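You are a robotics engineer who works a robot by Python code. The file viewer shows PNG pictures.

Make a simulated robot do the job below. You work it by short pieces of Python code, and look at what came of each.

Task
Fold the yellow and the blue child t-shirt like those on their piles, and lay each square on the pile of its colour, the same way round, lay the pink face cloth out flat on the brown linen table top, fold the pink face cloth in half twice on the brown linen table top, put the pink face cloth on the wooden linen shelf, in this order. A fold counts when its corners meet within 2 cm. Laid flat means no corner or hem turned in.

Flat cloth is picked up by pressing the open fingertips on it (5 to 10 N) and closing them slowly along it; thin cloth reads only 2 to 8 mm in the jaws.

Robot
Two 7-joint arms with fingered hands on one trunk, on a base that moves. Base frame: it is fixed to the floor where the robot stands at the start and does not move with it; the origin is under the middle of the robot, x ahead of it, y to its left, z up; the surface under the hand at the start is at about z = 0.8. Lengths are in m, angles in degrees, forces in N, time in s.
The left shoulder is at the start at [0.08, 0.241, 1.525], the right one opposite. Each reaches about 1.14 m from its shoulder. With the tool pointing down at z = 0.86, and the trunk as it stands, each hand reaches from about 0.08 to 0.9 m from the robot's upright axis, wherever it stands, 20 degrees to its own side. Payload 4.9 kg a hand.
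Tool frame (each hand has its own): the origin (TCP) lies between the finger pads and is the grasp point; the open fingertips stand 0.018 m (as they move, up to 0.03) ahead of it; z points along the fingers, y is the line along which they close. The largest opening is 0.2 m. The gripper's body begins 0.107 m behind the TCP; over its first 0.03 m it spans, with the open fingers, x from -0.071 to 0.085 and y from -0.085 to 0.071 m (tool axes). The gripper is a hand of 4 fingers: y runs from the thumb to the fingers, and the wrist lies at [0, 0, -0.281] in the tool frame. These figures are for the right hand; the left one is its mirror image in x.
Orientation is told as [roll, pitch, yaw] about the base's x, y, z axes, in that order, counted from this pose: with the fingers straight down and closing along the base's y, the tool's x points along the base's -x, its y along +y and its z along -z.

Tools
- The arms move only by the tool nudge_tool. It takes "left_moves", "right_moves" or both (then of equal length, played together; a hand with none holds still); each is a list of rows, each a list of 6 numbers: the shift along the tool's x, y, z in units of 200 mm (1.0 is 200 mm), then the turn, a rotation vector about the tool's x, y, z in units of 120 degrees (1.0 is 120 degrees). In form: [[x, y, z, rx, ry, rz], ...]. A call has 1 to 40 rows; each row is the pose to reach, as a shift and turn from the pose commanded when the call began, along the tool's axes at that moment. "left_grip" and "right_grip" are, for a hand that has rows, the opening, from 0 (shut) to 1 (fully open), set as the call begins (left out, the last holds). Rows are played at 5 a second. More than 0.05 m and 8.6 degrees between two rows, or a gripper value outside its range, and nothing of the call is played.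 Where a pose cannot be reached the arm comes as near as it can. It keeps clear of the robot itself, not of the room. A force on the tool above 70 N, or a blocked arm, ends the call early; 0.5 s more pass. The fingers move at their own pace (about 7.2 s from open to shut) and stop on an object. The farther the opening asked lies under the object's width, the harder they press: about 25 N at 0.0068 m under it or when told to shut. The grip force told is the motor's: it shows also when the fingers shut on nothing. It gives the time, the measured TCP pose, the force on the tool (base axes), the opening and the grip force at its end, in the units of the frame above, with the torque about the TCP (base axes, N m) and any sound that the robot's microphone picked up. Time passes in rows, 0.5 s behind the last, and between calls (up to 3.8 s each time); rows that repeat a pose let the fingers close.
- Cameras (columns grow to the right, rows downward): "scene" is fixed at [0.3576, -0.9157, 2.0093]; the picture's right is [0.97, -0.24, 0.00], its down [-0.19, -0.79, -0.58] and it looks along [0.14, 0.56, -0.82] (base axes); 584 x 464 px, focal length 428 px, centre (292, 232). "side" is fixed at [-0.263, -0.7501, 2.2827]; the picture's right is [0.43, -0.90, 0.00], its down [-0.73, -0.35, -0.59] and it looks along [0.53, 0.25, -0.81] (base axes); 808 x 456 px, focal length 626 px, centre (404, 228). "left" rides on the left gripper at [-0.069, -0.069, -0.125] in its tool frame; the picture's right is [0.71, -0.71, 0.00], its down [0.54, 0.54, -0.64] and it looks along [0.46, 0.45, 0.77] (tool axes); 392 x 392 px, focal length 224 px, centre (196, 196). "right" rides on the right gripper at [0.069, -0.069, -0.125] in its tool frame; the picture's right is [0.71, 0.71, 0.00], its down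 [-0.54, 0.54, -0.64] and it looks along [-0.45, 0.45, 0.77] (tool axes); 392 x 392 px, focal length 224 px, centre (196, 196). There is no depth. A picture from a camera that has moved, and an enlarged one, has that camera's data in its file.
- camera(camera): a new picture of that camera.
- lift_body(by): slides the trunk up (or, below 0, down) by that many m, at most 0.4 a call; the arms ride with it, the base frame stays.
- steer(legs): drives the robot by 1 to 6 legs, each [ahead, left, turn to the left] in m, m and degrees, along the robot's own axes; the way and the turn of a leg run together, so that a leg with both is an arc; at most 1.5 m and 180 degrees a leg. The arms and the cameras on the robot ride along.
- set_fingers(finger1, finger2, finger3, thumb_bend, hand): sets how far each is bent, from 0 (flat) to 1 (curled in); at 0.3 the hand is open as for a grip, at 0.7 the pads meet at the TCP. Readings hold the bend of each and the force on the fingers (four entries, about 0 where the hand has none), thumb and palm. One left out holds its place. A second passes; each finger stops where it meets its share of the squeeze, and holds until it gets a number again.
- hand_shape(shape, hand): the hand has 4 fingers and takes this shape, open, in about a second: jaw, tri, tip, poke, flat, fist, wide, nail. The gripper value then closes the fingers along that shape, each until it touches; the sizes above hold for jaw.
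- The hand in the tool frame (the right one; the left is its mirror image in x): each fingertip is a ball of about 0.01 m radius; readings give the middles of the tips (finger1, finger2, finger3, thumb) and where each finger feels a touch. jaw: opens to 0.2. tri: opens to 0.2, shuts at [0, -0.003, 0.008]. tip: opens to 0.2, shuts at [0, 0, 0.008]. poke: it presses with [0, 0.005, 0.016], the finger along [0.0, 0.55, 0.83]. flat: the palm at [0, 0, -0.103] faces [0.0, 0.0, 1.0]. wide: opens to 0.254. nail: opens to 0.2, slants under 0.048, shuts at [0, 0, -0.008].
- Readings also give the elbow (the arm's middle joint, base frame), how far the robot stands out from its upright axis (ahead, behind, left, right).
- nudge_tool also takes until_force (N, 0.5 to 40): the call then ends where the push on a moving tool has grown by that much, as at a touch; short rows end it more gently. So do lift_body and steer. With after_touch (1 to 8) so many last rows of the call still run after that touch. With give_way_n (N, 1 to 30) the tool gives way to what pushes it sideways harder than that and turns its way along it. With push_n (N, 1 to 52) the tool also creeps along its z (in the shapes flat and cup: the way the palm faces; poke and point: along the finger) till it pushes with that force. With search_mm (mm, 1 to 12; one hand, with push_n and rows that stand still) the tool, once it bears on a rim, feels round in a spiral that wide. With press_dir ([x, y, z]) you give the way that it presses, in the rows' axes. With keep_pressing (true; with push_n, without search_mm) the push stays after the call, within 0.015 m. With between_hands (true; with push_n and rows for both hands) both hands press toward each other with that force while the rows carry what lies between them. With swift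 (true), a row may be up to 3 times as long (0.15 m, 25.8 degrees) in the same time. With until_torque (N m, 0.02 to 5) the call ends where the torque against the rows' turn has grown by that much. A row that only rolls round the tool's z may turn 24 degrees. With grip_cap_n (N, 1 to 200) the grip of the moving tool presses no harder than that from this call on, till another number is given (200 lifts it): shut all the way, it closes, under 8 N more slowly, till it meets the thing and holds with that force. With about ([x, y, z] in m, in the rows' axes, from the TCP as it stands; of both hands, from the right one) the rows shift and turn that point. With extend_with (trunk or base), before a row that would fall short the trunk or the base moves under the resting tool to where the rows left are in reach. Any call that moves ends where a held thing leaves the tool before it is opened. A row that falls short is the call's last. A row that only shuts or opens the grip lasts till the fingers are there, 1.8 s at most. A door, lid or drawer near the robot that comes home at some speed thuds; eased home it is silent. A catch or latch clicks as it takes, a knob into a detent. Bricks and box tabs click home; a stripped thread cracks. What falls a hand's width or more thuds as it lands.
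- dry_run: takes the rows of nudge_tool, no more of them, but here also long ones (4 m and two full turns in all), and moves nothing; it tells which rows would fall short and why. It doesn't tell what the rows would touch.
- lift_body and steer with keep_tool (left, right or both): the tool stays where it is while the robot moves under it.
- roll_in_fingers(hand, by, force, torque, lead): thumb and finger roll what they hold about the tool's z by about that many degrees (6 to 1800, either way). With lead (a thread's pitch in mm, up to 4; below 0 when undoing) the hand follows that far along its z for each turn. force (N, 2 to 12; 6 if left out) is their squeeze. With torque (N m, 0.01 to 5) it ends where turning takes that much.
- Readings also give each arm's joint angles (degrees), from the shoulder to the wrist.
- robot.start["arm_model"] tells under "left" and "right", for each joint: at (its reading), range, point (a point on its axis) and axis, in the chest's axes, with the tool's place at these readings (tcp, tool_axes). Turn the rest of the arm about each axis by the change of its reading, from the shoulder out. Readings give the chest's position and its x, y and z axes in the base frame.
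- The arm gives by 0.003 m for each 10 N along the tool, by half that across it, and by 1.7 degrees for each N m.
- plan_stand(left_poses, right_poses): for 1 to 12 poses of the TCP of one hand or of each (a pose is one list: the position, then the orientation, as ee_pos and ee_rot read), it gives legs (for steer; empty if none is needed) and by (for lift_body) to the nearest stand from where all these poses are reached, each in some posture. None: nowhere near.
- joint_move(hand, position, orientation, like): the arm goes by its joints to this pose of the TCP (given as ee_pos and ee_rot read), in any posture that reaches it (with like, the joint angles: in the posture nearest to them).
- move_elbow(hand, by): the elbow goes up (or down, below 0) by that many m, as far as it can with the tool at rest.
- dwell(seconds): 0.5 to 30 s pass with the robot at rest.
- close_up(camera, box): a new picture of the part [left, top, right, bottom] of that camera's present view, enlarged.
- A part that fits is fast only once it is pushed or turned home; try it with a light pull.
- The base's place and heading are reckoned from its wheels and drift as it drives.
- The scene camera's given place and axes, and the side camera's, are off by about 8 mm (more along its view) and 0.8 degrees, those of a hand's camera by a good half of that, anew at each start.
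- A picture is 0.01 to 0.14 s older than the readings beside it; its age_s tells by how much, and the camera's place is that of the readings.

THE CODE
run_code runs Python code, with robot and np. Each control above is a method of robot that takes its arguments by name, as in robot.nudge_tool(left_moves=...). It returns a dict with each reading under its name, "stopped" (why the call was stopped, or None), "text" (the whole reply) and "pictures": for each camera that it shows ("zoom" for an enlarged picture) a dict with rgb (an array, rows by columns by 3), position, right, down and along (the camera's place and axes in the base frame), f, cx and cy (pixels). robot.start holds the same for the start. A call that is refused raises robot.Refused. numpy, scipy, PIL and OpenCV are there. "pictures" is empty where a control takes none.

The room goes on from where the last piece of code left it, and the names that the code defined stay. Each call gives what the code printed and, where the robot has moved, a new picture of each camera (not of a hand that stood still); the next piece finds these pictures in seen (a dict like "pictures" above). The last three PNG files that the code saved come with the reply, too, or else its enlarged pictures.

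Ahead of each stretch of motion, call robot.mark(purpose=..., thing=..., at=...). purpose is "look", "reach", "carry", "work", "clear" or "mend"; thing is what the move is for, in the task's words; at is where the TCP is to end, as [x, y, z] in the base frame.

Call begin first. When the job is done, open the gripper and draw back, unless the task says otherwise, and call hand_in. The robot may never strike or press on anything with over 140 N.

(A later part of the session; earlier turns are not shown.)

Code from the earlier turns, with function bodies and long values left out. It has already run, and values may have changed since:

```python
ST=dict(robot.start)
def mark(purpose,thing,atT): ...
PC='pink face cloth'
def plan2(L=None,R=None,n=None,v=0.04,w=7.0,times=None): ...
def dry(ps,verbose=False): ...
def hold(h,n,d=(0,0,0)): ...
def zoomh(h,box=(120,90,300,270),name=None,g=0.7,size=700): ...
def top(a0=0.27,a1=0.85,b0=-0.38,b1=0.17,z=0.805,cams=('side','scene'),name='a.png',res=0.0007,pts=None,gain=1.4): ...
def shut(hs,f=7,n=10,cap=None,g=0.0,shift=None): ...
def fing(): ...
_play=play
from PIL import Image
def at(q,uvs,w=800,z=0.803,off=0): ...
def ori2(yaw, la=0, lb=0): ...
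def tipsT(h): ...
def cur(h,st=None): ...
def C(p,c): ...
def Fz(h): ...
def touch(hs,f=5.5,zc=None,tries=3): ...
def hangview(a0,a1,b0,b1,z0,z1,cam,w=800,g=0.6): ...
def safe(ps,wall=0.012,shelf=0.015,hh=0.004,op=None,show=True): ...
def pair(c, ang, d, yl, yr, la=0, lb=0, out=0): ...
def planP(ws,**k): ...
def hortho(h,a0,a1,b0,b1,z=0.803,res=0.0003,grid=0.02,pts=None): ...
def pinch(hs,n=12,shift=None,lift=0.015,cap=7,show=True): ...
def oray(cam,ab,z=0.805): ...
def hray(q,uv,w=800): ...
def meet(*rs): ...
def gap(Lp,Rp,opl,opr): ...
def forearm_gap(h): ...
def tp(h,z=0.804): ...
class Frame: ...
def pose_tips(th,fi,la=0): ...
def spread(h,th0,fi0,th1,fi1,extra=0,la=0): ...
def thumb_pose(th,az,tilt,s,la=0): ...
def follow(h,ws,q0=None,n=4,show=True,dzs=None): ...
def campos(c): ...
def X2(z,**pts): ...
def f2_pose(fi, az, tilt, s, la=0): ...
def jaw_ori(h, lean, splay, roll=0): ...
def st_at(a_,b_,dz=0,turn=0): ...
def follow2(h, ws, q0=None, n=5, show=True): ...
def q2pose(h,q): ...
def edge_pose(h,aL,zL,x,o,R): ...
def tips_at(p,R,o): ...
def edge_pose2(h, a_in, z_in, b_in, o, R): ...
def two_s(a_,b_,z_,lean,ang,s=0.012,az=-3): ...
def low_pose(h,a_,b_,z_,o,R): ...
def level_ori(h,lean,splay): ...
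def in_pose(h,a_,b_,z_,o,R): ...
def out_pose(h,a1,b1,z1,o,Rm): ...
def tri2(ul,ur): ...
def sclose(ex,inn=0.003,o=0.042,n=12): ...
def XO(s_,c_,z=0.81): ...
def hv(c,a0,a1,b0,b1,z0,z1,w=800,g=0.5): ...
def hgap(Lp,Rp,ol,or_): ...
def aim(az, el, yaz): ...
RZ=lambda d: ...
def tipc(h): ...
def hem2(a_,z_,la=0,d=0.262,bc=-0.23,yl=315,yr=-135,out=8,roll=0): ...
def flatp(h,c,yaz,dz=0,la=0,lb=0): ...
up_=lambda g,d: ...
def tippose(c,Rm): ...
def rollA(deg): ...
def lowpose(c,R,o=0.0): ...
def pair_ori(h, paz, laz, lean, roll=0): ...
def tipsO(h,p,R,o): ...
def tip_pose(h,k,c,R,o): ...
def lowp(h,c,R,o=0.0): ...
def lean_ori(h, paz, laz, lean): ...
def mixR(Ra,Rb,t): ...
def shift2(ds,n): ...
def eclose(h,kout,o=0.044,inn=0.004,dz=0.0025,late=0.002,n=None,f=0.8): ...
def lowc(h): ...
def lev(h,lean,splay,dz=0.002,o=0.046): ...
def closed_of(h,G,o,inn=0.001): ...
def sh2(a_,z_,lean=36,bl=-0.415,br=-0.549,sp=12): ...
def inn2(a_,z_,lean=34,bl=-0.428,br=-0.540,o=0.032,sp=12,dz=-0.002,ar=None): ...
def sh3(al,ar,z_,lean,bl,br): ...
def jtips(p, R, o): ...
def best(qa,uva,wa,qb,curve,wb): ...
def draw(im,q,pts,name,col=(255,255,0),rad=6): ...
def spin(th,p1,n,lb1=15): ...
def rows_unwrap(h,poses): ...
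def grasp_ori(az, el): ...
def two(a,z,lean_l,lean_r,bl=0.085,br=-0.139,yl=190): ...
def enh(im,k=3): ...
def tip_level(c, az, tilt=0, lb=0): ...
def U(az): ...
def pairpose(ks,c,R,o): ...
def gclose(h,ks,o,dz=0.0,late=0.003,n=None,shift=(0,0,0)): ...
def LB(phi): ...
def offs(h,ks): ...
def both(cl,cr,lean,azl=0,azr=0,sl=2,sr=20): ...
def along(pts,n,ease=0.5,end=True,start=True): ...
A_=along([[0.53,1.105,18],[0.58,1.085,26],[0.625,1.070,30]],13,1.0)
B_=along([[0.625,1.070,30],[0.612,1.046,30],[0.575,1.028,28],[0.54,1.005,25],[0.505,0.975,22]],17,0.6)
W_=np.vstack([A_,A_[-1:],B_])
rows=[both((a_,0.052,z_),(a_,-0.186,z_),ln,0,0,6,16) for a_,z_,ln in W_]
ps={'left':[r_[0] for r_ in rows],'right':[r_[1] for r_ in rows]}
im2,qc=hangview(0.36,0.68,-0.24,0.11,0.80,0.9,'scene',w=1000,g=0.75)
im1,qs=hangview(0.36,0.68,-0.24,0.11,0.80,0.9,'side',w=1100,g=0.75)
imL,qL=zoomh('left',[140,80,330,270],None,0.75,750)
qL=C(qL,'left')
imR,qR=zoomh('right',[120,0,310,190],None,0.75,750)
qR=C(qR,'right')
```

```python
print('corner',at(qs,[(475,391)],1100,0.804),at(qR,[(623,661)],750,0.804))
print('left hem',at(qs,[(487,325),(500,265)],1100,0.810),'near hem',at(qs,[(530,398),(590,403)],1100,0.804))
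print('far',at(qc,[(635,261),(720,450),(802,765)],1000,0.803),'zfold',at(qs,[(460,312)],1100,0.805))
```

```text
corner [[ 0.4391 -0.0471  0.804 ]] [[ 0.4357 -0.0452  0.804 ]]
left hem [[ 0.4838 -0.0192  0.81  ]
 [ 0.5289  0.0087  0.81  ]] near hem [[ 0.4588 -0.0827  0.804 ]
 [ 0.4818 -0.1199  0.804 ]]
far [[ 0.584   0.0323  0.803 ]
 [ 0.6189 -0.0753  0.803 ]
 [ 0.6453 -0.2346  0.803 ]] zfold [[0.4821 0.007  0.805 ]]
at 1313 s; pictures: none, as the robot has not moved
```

```python
K=np.array([0.438,-0.046,0]); oL=0.045
cK=K+U(-60)*0.038+U(31)*0.018+[0,0,0.8135]
RK=RZ(30)@ori2(180,-2,0); pK=cK-RK[:,2]*0.008
print(tips_at(pK,RK,oL)[[1,3]].round(4))
_,(pr1,Rr1)=both((0,0,0),(0.470,-0.245,0.92),15,0,0,6,22)
ps=plan2(L=[(np.array([0.475,0.0,0.94]),mixR(cur('left')[1],RK,0.6)),(pK+np.array([0,0,0.04]),RK)],R=[(cur('right')[0]*0.2+pr1*0.8,mixR(cur('right')[1],Rr1,0.8)),(pr1,Rr1)],n=17)
try:
    safe(ps,op=0.045); print(dry(ps))
except AssertionError: print('x')
print(hgap(ps['left'][-1],ps['right'][-1],0.045,0.002),hgap((pK,RK),ps['right'][-1],0.045,0.002))
print([round(float(hgap(l_,r_,0.045,0.002)),3) for l_,r_ in zip(ps['left'],ps['right'])])
```

```text
[[ 0.4887 -0.0978  0.8135]
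 [ 0.4562 -0.0415  0.8135]]
left 19 rows; wall gap 0.246 shelf gap 0.148 zmin 0.844
right 19 rows; wall gap 0.322 shelf gap 0.172 zmin 0.899
hand-hand gap 0.036
True
0.048538290231236805 0.05363597952785125
[0.043, 0.042, 0.044, 0.048, 0.055, 0.065, 0.078, 0.09, 0.102, 0.094, 0.089, 0.084, 0.08, 0.073, 0.064, 0.057, 0.052, 0.05, 0.049]
at 1313 s; pictures: scene, side
```

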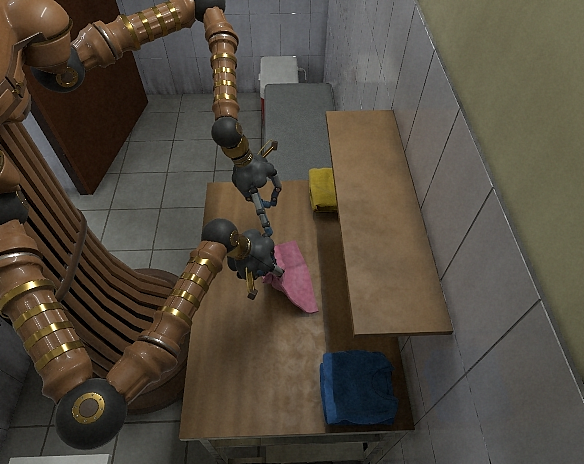

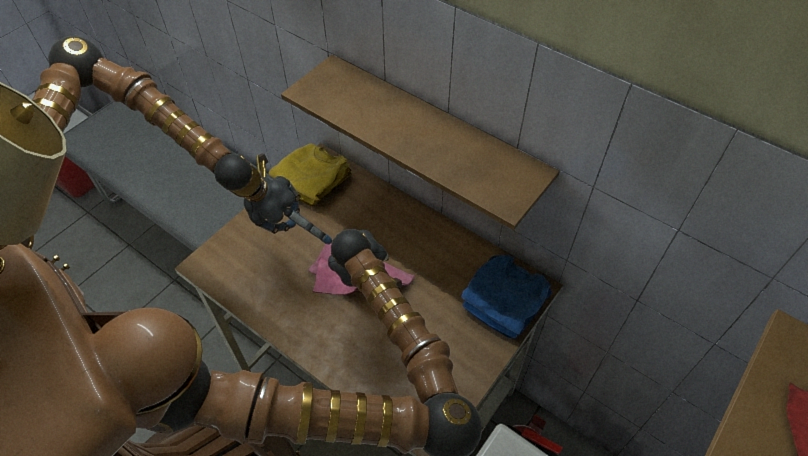

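```python
mark('mend',PC,pK); _play(ps,lg=oL/0.2,check=False); fing()
imL,qL=zoomh('left',[90,70,310,290],None,0.75,900); qL=C(qL,'left')
tl=tips_at(pK,RK,oL)[[1,3]]; tl[:,2]=0.803; draw(imL,qL,tl,'z1.png')
```

```text
t 1317.6 stopped None {}
  left [ 0.4717 -0.0705  0.8614] z [ 0.03  0.02 -1.  ] y [ 0.5  -0.87 -0.  ] F [-0.5  0.7  0.6] w 0.0443 gf 0.0 q [ 20  69 -99 100  66 -86  22] el [0.36 0.31 1.2 ]
  right [ 0.4647 -0.2407  0.9306] z [ 0.23  0.38 -0.9 ] y [-0.75  0.66  0.08] F [-1.1  0.9  0. ] w 0.0028 gf 7.9 q [  72   76 -107  124   70  -58  -83] el [ 0.13 -0.67  1.24]
  left ff [0.0, 0.0, 0.1, 0.1, 0.0, 0.0] tips [[-146, 0, -13], [0, 31, 8], [140, 0, -8], [0, -31, 9]]
  right ff [0.0, 0.0, 0.0, 0.1, 0.1, 0.0] tips [[9, 2, 12], [-3, 10, 12], [-4, -4, 10], [0, -18, 8]]
at 1318 s; pictures: scene, right, left, side, z1.png
```

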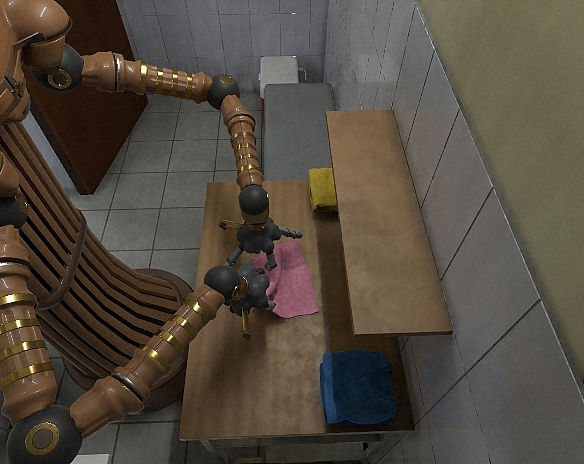

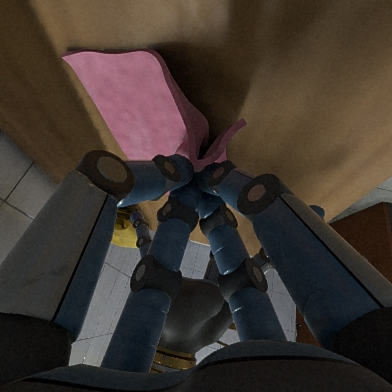

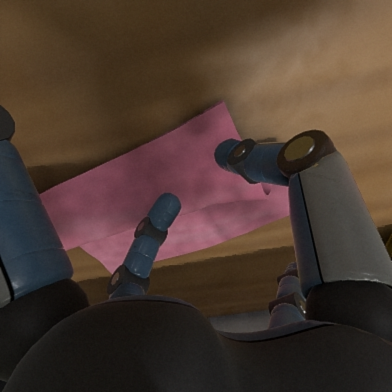

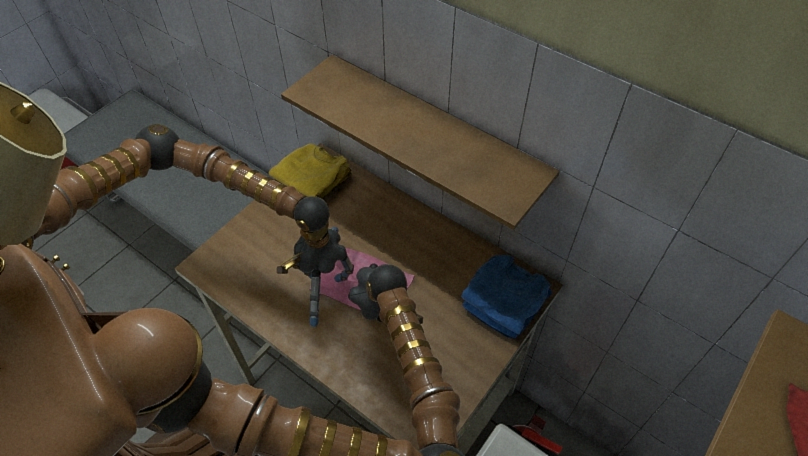

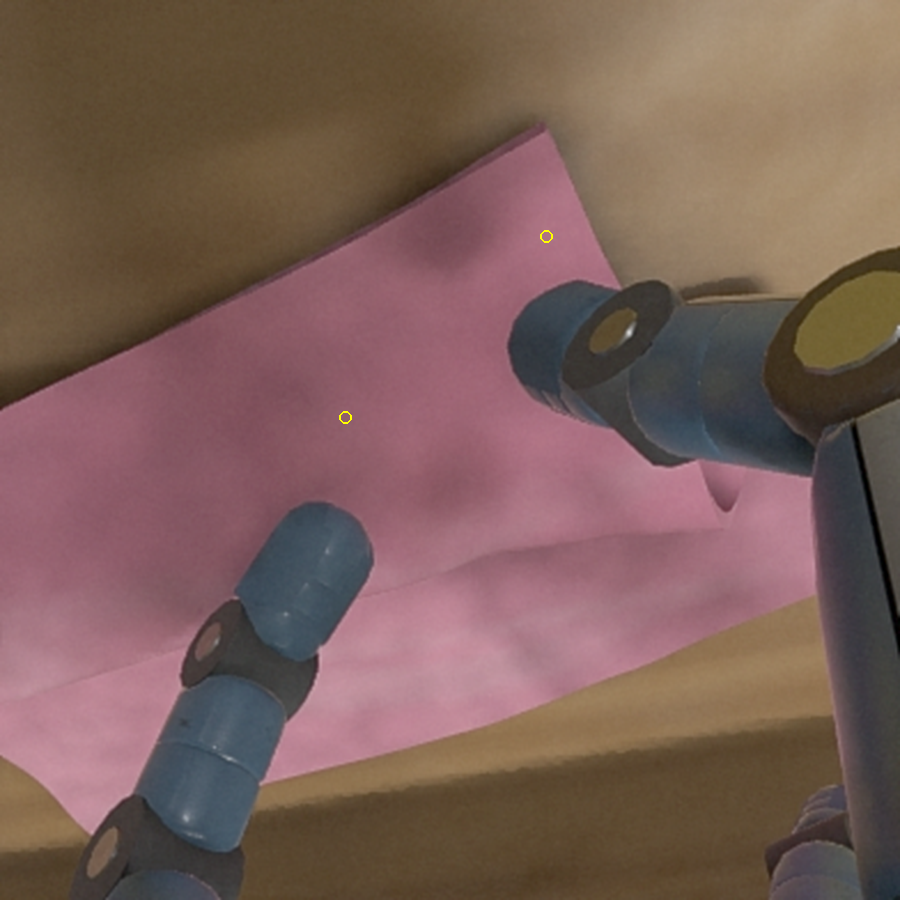

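```python
for z in(0.804,0.81): print(at(qL,[(546,131),(400,213),(280,280),(150,340),(615,280)],900,z).tolist())
```

```text
[[0.4343, -0.0375, 0.804], [0.4423, -0.0698, 0.804], [0.4496, -0.0993, 0.804], [0.4553, -0.1331, 0.804], [0.4698, -0.0288, 0.804]]
[[0.4322, -0.0378, 0.81], [0.4399, -0.0691, 0.81], [0.4469, -0.0976, 0.81], [0.4525, -0.1303, 0.81], [0.4665, -0.0294, 0.81]]
at 1318 s; pictures: none, as the robot has not moved
```

```python
K=np.array([0.434,-0.0376,0])
cK=K+U(-76)*0.038+U(14)*0.018+[0,0,0.8132]
RK=RZ(14)@ori2(180,-2,0); pK=cK-RK[:,2]*0.008
p0,R0_=cur('left')
_play({'left':[(p0+(pK-p0)*np.array([min(1,t*1.4),min(1,t*1.4),t]),mixR(R0_,RK,min(1,t*1.4))) for t in(0.25,0.55,0.8,0.95,1)]},check=False,show=False)
ok=touch(['left'],5.5); print(ok,Fz('left'),cur('left')[0])
if ok and 0.818<cur('left')[0][2]<0.8232:
    shut(['left'],0,n=11,cap=8); fing()
    _play({'left':hold('left',3,(-0.004,0.003,0.025))},check=False); fing()
imL,qL=zoomh('left',[110,90,290,270],'z1.png',0.75,800); qL=C(qL,'left')
```

```text
t 1320.2 stopped None {}
  left [ 0.4606 -0.0704  0.8206] z [ 0.03  0.01 -1.  ] y [ 0.24 -0.97  0.  ] F [-0.5  0.6  6. ] w 0.0455 gf 0.2 q [  20   68 -103   99   64  -81    7] el [0.36 0.31 1.18]
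  right [ 0.4645 -0.2405  0.9307] z [ 0.23  0.38 -0.9 ] y [-0.75  0.66  0.08] F [-1.1  1.  -0.1] w 0.0028 gf 8.5 q [  72   76 -107  124   70  -58  -83] el [ 0.13 -0.67  1.24]
True 6.0 [ 0.46060494 -0.0703667   0.8206    ]
t 1322.6 stopped stopped in row 1 (right hand): the held thing left the tool; the commanded pose is now the measured one {}
  left [ 0.4606 -0.0701  0.8217] z [ 0.03  0.01 -1.  ] y [ 0.25 -0.97  0.  ] F [-1.4 -0.1  1.2] w 0.0064 gf 8.7 q [  20   68 -103   99   64  -81    8] el [0.36 0.31 1.18]
  right [ 0.4647 -0.2406  0.9308] z [ 0.23  0.38 -0.9 ] y [-0.75  0.66  0.08] F [-1.1  0.8 -0.3] w 0.0 gf 4.5 q [  72   76 -107  124   70  -58  -83] el [ 0.13 -0.67  1.24]
  left ff [0.1, 0.1, 0.0, 0.0, 0.0, 0.0] tips [[-137, -1, -6], [0, 14, 7], [131, -1, -1], [0, -8, 7]]
  right ff [0.0, 0.0, 0.0, 0.0, 0.0, 0.1] tips [[10, 1, 10], [0, 14, 12], [-8, 0, 10], [0, -13, 11]]
t 1323.7 stopped None {}
  left [ 0.4563 -0.0669  0.8462] z [ 0.03  0.01 -1.  ] y [ 0.25 -0.97  0.  ] F [ 0.1  1.1 -0.6] w 0.0068 gf 8.3 q [  21   69 -102  102   65  -84    8] el [0.36 0.32 1.19]
  right [ 0.4646 -0.2406  0.9309] z [ 0.23  0.38 -0.9 ] y [-0.75  0.66  0.08] F [-1.1  0.8 -0.4] w 0.0 gf 3.3 q [  72   76 -107  124   70  -58  -83] el [ 0.13 -0.67  1.24]
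  left ff [0.1, 0.1, 0.0, 0.1, 0.0, 0.0] tips [[-116, 0, 6], [0, 14, 7], [125, 0, 2], [0, -8, 7]]
  right ff [0.0, 0.0, 0.0, 0.1, 0.0, 0.0] tips [[9, 0, 10], [0, 13, 11], [-8, 0, 8], [0, -15, 9]]
at 1324 s; pictures: scene, left, side, z1.png
```

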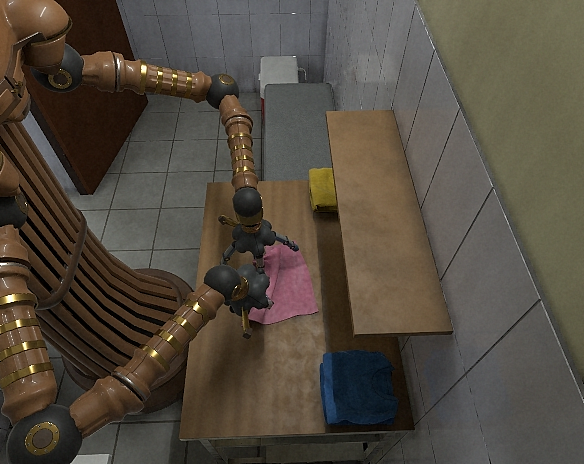

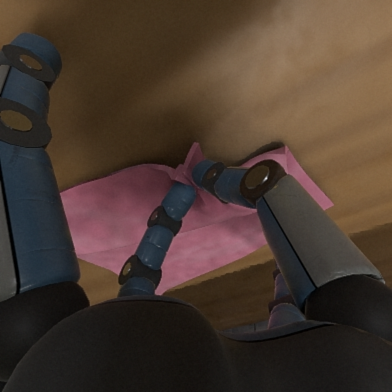

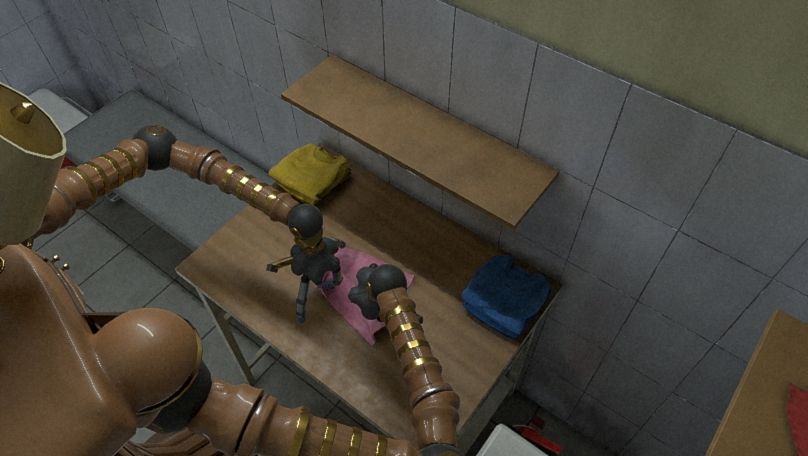

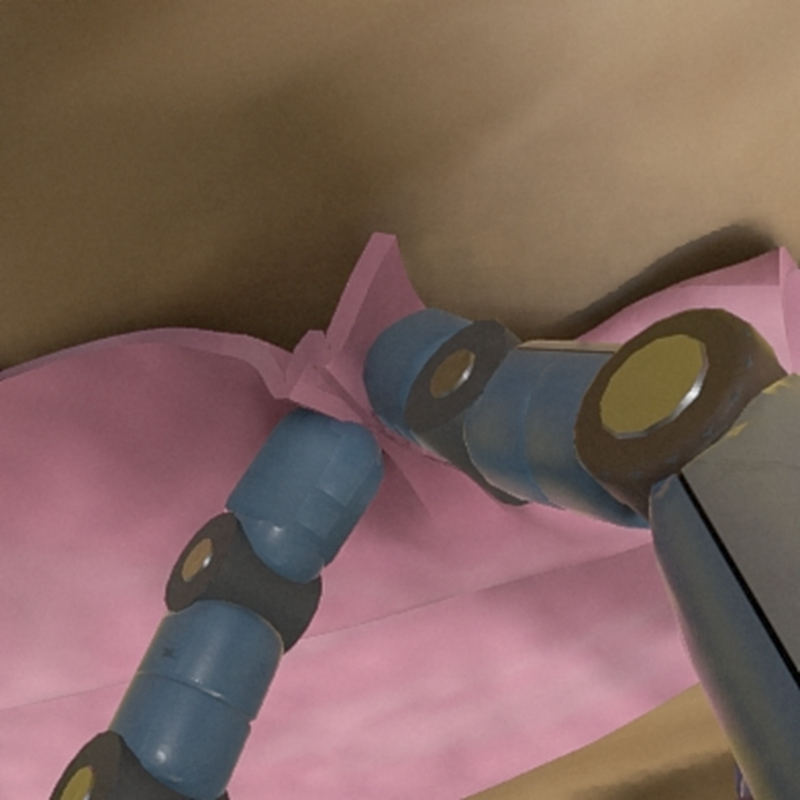

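```python
im2,qc=hangview(0.36,0.68,-0.30,0.06,0.80,0.85,'scene',w=1000,g=0.75); Image.fromarray(im2).save('z2.png')
im1,qs=hangview(0.36,0.68,-0.30,0.06,0.80,0.85,'side',w=1100,g=0.75); Image.fromarray(im1).save('z3.png')
imR,qR=zoomh('right',[40,0,340,300],'z1.png',0.75,900); qR=C(qR,'right')
```

```text
at 1324 s; pictures: z2.png, z3.png, z1.png
```

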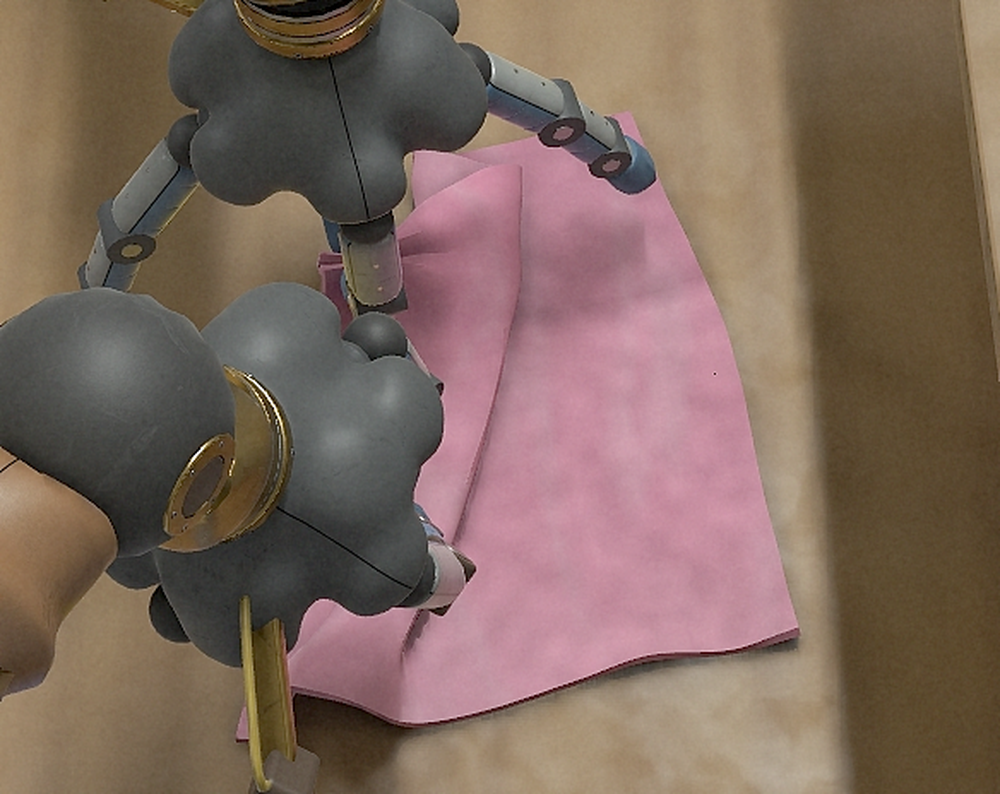

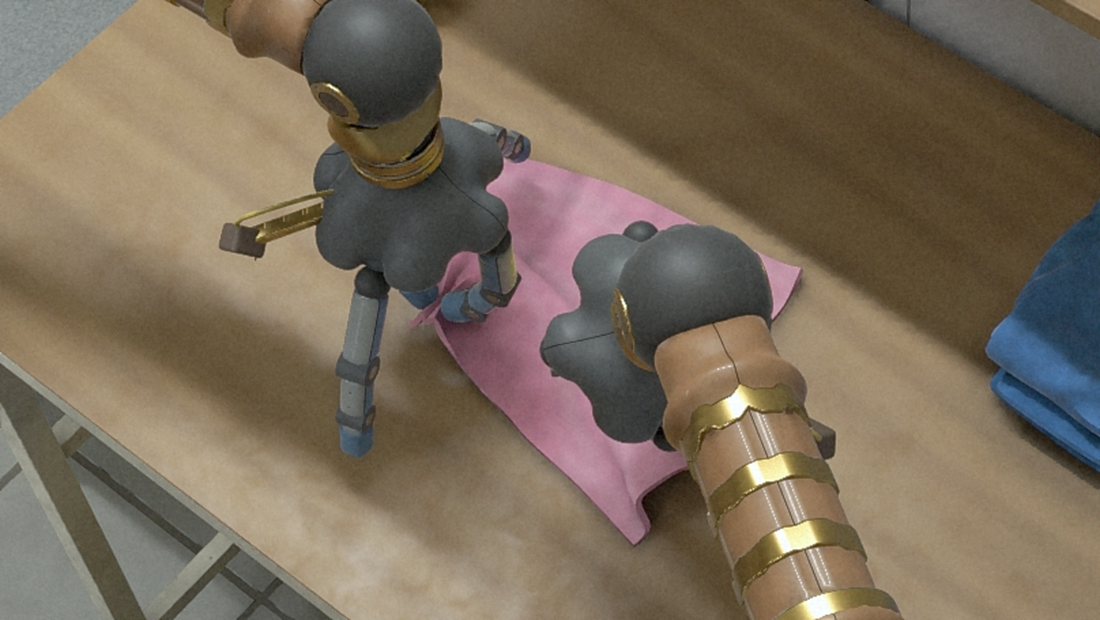

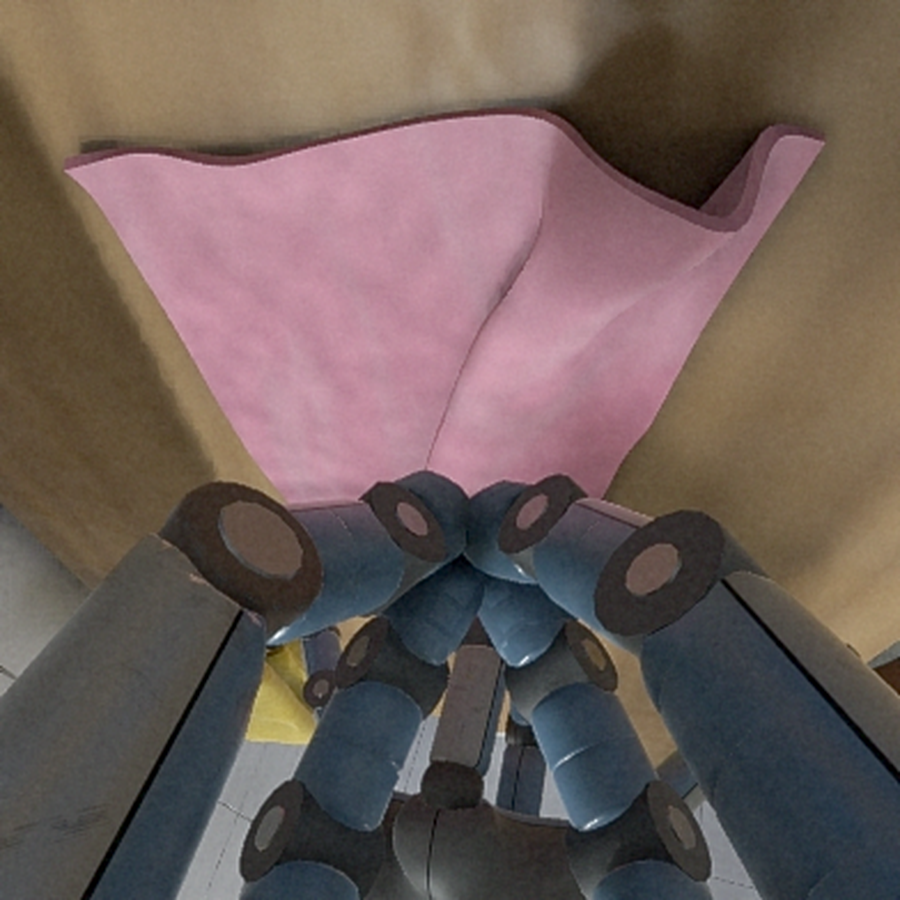

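```python
print(at(qR,[(824,141),(775,136),(740,260),(550,120),(66,168)],900,0.803).tolist(),at(qs,[(635,544),(600,497),(530,430)],1100,0.803).tolist())
print(at(qc,[(631,113),(799,630)],1000,0.803).tolist())
Rp=LB(25)@lean_ori('right',90,-90,18)
ft=np.array(ST['right_fingertips']); print((ft@Rp.T).round(4))
```

```text
[[0.4039, -0.2778, 0.803], [0.4161, -0.2775, 0.803], [0.4129, -0.2423, 0.803], [0.4755, -0.2741, 0.803], [0.6467, -0.2374, 0.803]] [[0.4118, -0.2775, 0.803], [0.4241, -0.2374, 0.803], [0.434, -0.1675, 0.803]]
[[0.5844, 0.0322, 0.803], [0.6447, -0.2364, 0.803]]
[[-0.0008 -0.0032 -0.0131]
 [-0.0052  0.0122 -0.0108]
 [ 0.0075  0.0078 -0.0027]
 [ 0.0145 -0.007  -0.0063]]
at 1324 s; pictures: none, as the robot has not moved
```

```python
Rp=RZ(-10)@LB(21)@lean_ori('right',90,-90,22)
ft=np.array(ST['right_fingertips']); print((ft@Rp.T).round(4))
cP=np.array([0.423,-0.262,0.8135]); pP=cP-Rp@ft[0]
ps=plan2(R=[(pP+np.array([-0.003,0,0.03]),Rp),(pP,Rp)],n=9)
safe(ps,op=0.003); mark('mend',PC,pP); _play(ps,show=False)
ok=touch(['right'],4.5); print(ok,Fz('right'),tipsT('right').round(4))
imR,qR=zoomh('right',[110,90,290,270],'z1.png',0.75,800); qR=C(qR,'right')
```

```text
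[[-0.002  -0.0021 -0.0132]
 [-0.0039  0.0136 -0.0096]
 [ 0.0084  0.0068 -0.0027]
 [ 0.0129 -0.0085 -0.0077]]
right 9 rows; wall gap 0.364 shelf gap 0.216 zmin 0.802
hand-hand gap 0.054
t 1327.0 stopped None {}
  left [ 0.4564 -0.0667  0.8462] z [ 0.03  0.01 -1.  ] y [ 0.25 -0.97  0.  ] F [ 0.1  0.5 -0.8] w 0.0068 gf 8.4 q [  21   69 -102  101   65  -83    8] el [0.36 0.32 1.19]
  right [ 0.4242 -0.2599  0.8294] z [ 0.4   0.31 -0.86] y [-0.63  0.78 -0.01] F [-1.8  2.5  6.3] w 0.0 gf 7.6 q [  84   65 -122  127   42  -53  -73] el [ 0.04 -0.67  1.15]
True 6.3 [[ 0.4255 -0.261   0.815 ]
 [ 0.4213 -0.2461  0.8179]
 [ 0.4348 -0.2526  0.8233]
 [ 0.4365 -0.268   0.8205]]
at 1327 s; pictures: scene, right, side, z1.png
```

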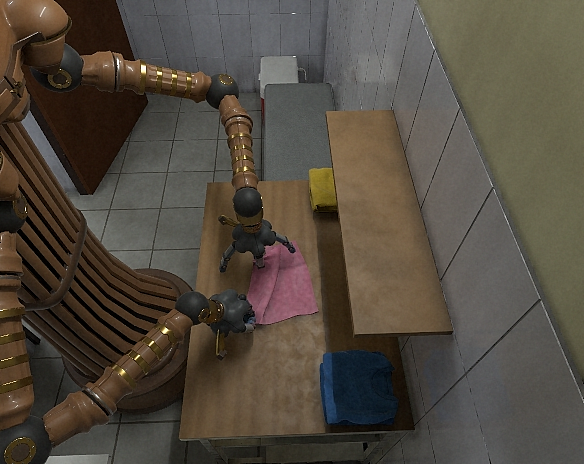

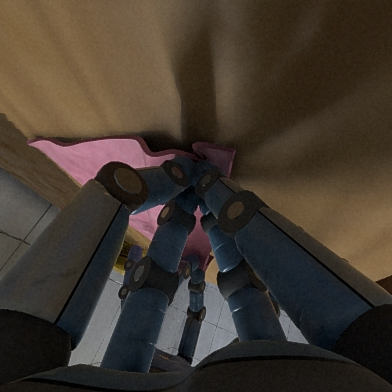

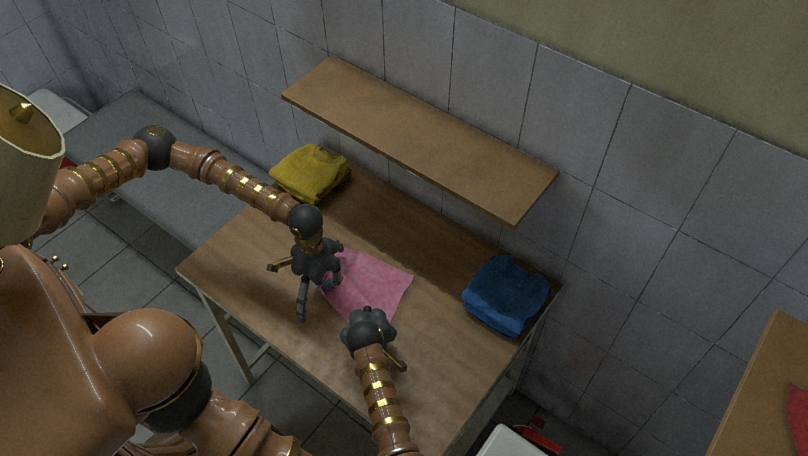

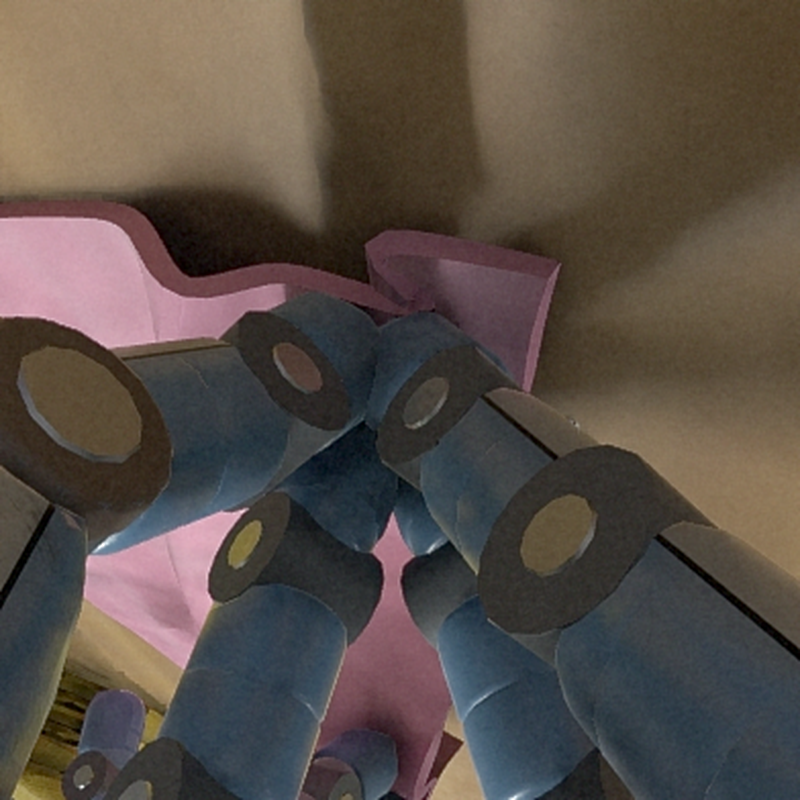

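```python
pL0,RL0=cur('left'); pR0,RR0=cur('right'); cl0=pL0+RL0[:,2]*0.007
W_=along([[cl0[0],cl0[2]],[0.442,0.872],[0.412,0.888],[0.372,0.866],[0.337,0.832],[0.323,0.817]],20,0.5)
RL1=RZ(3)@ori2(180,-9,0)
L=[];Rr=[]
for i,(a_,z_) in enumerate(W_):
    t=(i+1)/len(W_); s=0.5*t+0.5*t*t*(3-2*t)
    ar=0.4255+(0.348-0.4255)*s; br=-0.261
    b_=br+np.sqrt(0.195**2-(z_-0.815)**2-(a_-ar)**2)
    Rl=mixR(RL0,RL1,s); L.append((np.array([a_,b_,z_])-Rl[:,2]*0.007,Rl))
    Rr.append((pR0+np.array([ar-0.4255,0,0.0003*s]),RR0))
ps={'left':L,'right':Rr}; safe(ps,op=0.004); mark('mend',PC,L[-1][0]); _play(ps); fing()
im2,qc=hangview(0.27,0.66,-0.30,0.06,0.80,0.85,'scene',w=1000,g=0.75); Image.fromarray(im2).save('z2.png')
im1,qs=hangview(0.27,0.66,-0.30,0.06,0.80,0.85,'side',w=1100,g=0.75); Image.fromarray(im1).save('z3.png')
```

```text
left 20 rows; wall gap 0.267 shelf gap 0.192 zmin 0.797
right 20 rows; wall gap 0.409 shelf gap 0.311 zmin 0.804
hand-hand gap 0.065
t 1331.5 stopped None {}
  left [ 0.3221 -0.0676  0.8245] z [ 0.16  0.01 -0.99] y [ 0.06 -1.    0.  ] F [ 0.1 -1.2 -0.2] w 0.007 gf 7.6 q [  21   67 -113  120   50  -86   20] el [0.35 0.32 1.17]
  right [ 0.3472 -0.2606  0.8295] z [ 0.4   0.31 -0.86] y [-0.63  0.78 -0.01] F [ 1.1 -0.2  5.1] w 0.0 gf 7.8 q [  93   66 -130  135   34  -54  -71] el [-0.03 -0.67  1.16]
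  left ff [0.1, 0.1, 0.0, 0.1, 0.0, 0.0] tips [[-115, -1, 6], [1, 14, 7], [116, 0, 6], [0, -8, 7]]
  right ff [0.0, 0.0, 0.0, 0.1, 0.0, 0.0] tips [[8, -2, 12], [0, 11, 14], [-8, -1, 12], [1, -14, 10]]
at 1331 s; pictures: scene, right, left, side, z2.png, z3.png
```

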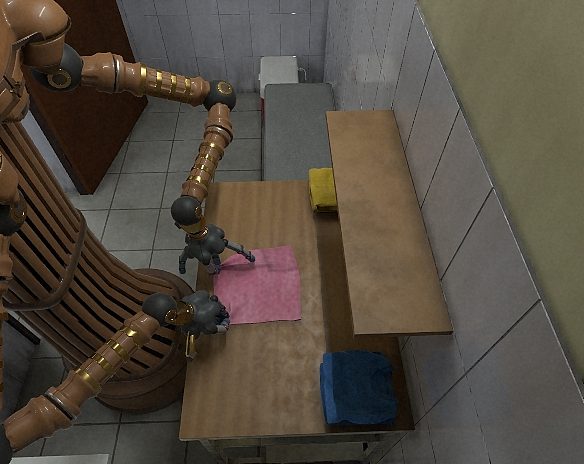

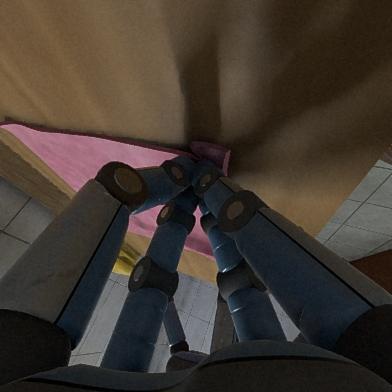

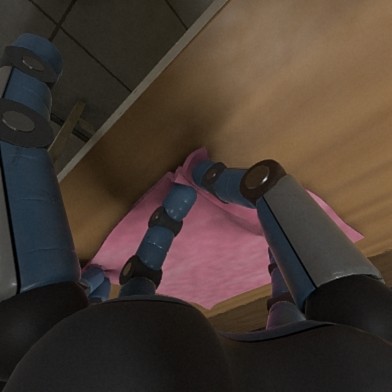

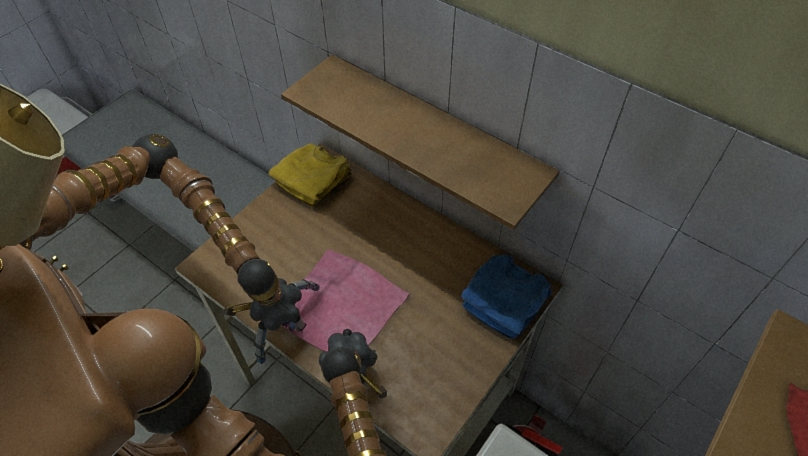

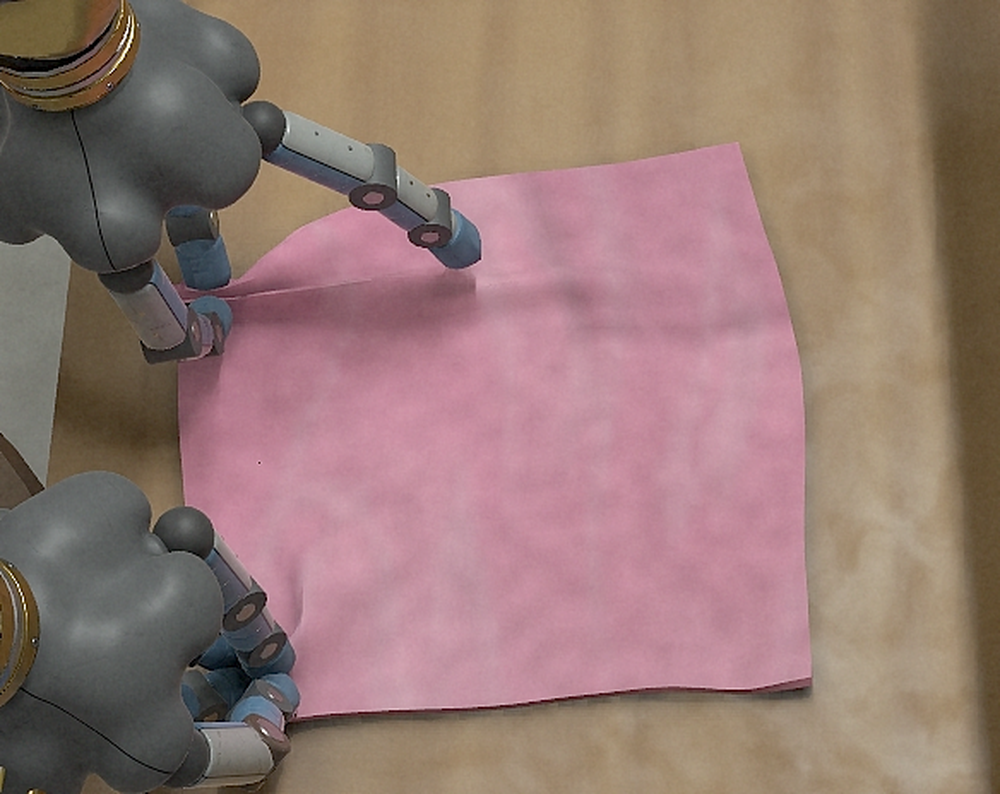

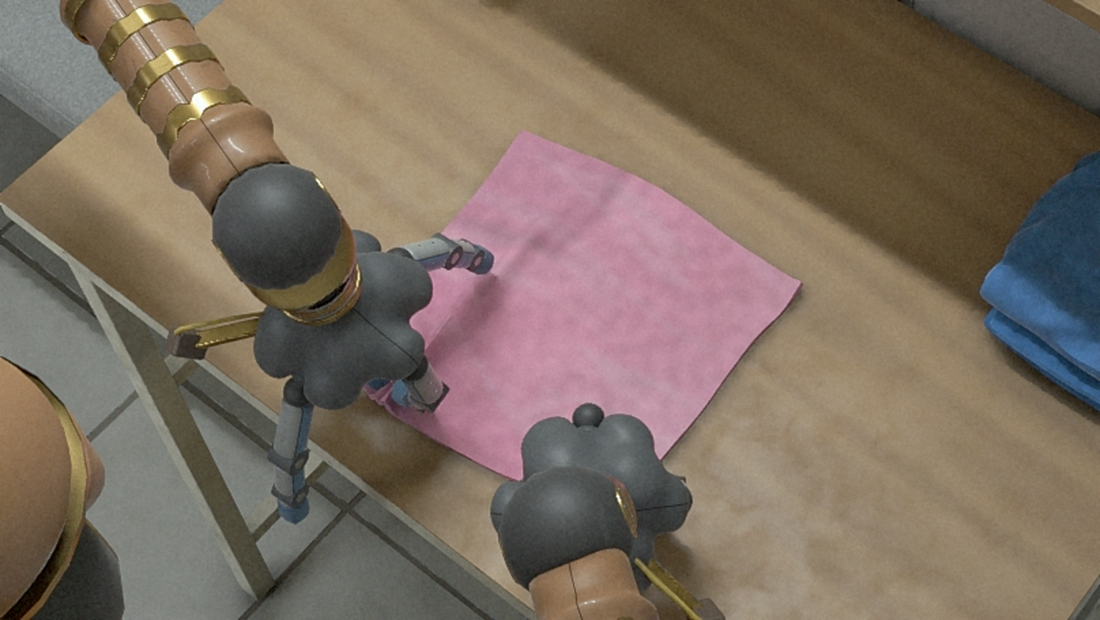

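```python
pL0,RL0=cur('left')
mark('clear',PC,pL0+np.array([0,0.02,0.07]))
_play({'left':hold('left',3,(0,0,0.8216-pL0[2]))},check=False,show=False); print(Fz('left'),tipsT('left')[[1,3]].round(4))
p0,R0_=cur('left'); m=8
_play({'left':[(p0+np.array([-0.001,0.022,0])*min(1,(k+1)/m),R0_) for k in range(m+1)]},lg=0.05/0.2,check=False); print(Fz('left'))
ps={'left':hold('left',5,(0.0,0.0,0.06)),'right':[(cur('right')[0]+np.array([0.0,-0.005*t*t,0.06*t]),cur('right')[1]) for t in(0.15,0.4,0.7,0.9,1)]}
_play(ps,check=False)
imL,qL=zoomh('left',[60,40,300,280],None,0.75,750); qL=C(qL,'left')
imR,qR=zoomh('right',[60,40,300,280],None,0.75,750); qR=C(qR,'right')
Image.fromarray(np.hstack([imL,imR])).save('z1.png')
top(0.25,0.65,-0.32,0.08,z=0.803,res=0.0005,gain=1.2)
```

```text
1.3 [[ 0.3247 -0.0821  0.8152]
 [ 0.3232 -0.0598  0.8148]]
t 1334.7 stopped None {}
  left [ 0.3211 -0.0458  0.8213] z [ 0.15  0.01 -0.99] y [ 0.06 -1.    0.  ] F [-1.  -0.2  0.4] w 0.0431 gf 0.6 q [  24   68 -115  122   49  -85   20] el [0.35 0.34 1.18]
  right [ 0.3469 -0.2604  0.8296] z [ 0.4   0.31 -0.86] y [-0.63  0.78 -0.01] F [ 1.  -0.5  5.1] w 0.0 gf 7.6 q [  93   66 -130  135   34  -54  -71] el [-0.03 -0.67  1.16]
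0.4
t 1336.2 stopped None {}
  left [ 0.3207 -0.0464  0.8813] z [ 0.15  0.01 -0.99] y [ 0.06 -1.    0.  ] F [-0.4  1.  -1.6] w 0.0486 gf 0.1 q [  24   72 -110  127   55  -89   21] el [0.36 0.34 1.21]
  right [ 0.3466 -0.2659  0.8878] z [ 0.39  0.31 -0.87] y [-0.63  0.78 -0.01] F [-1.4 -0.2 -3.6] w 0.0 gf 2.8 q [  92   70 -124  141   41  -58  -70] el [-0.02 -0.69  1.19]
at 1336 s; pictures: scene, right, left, side, z1.png, a.png
```

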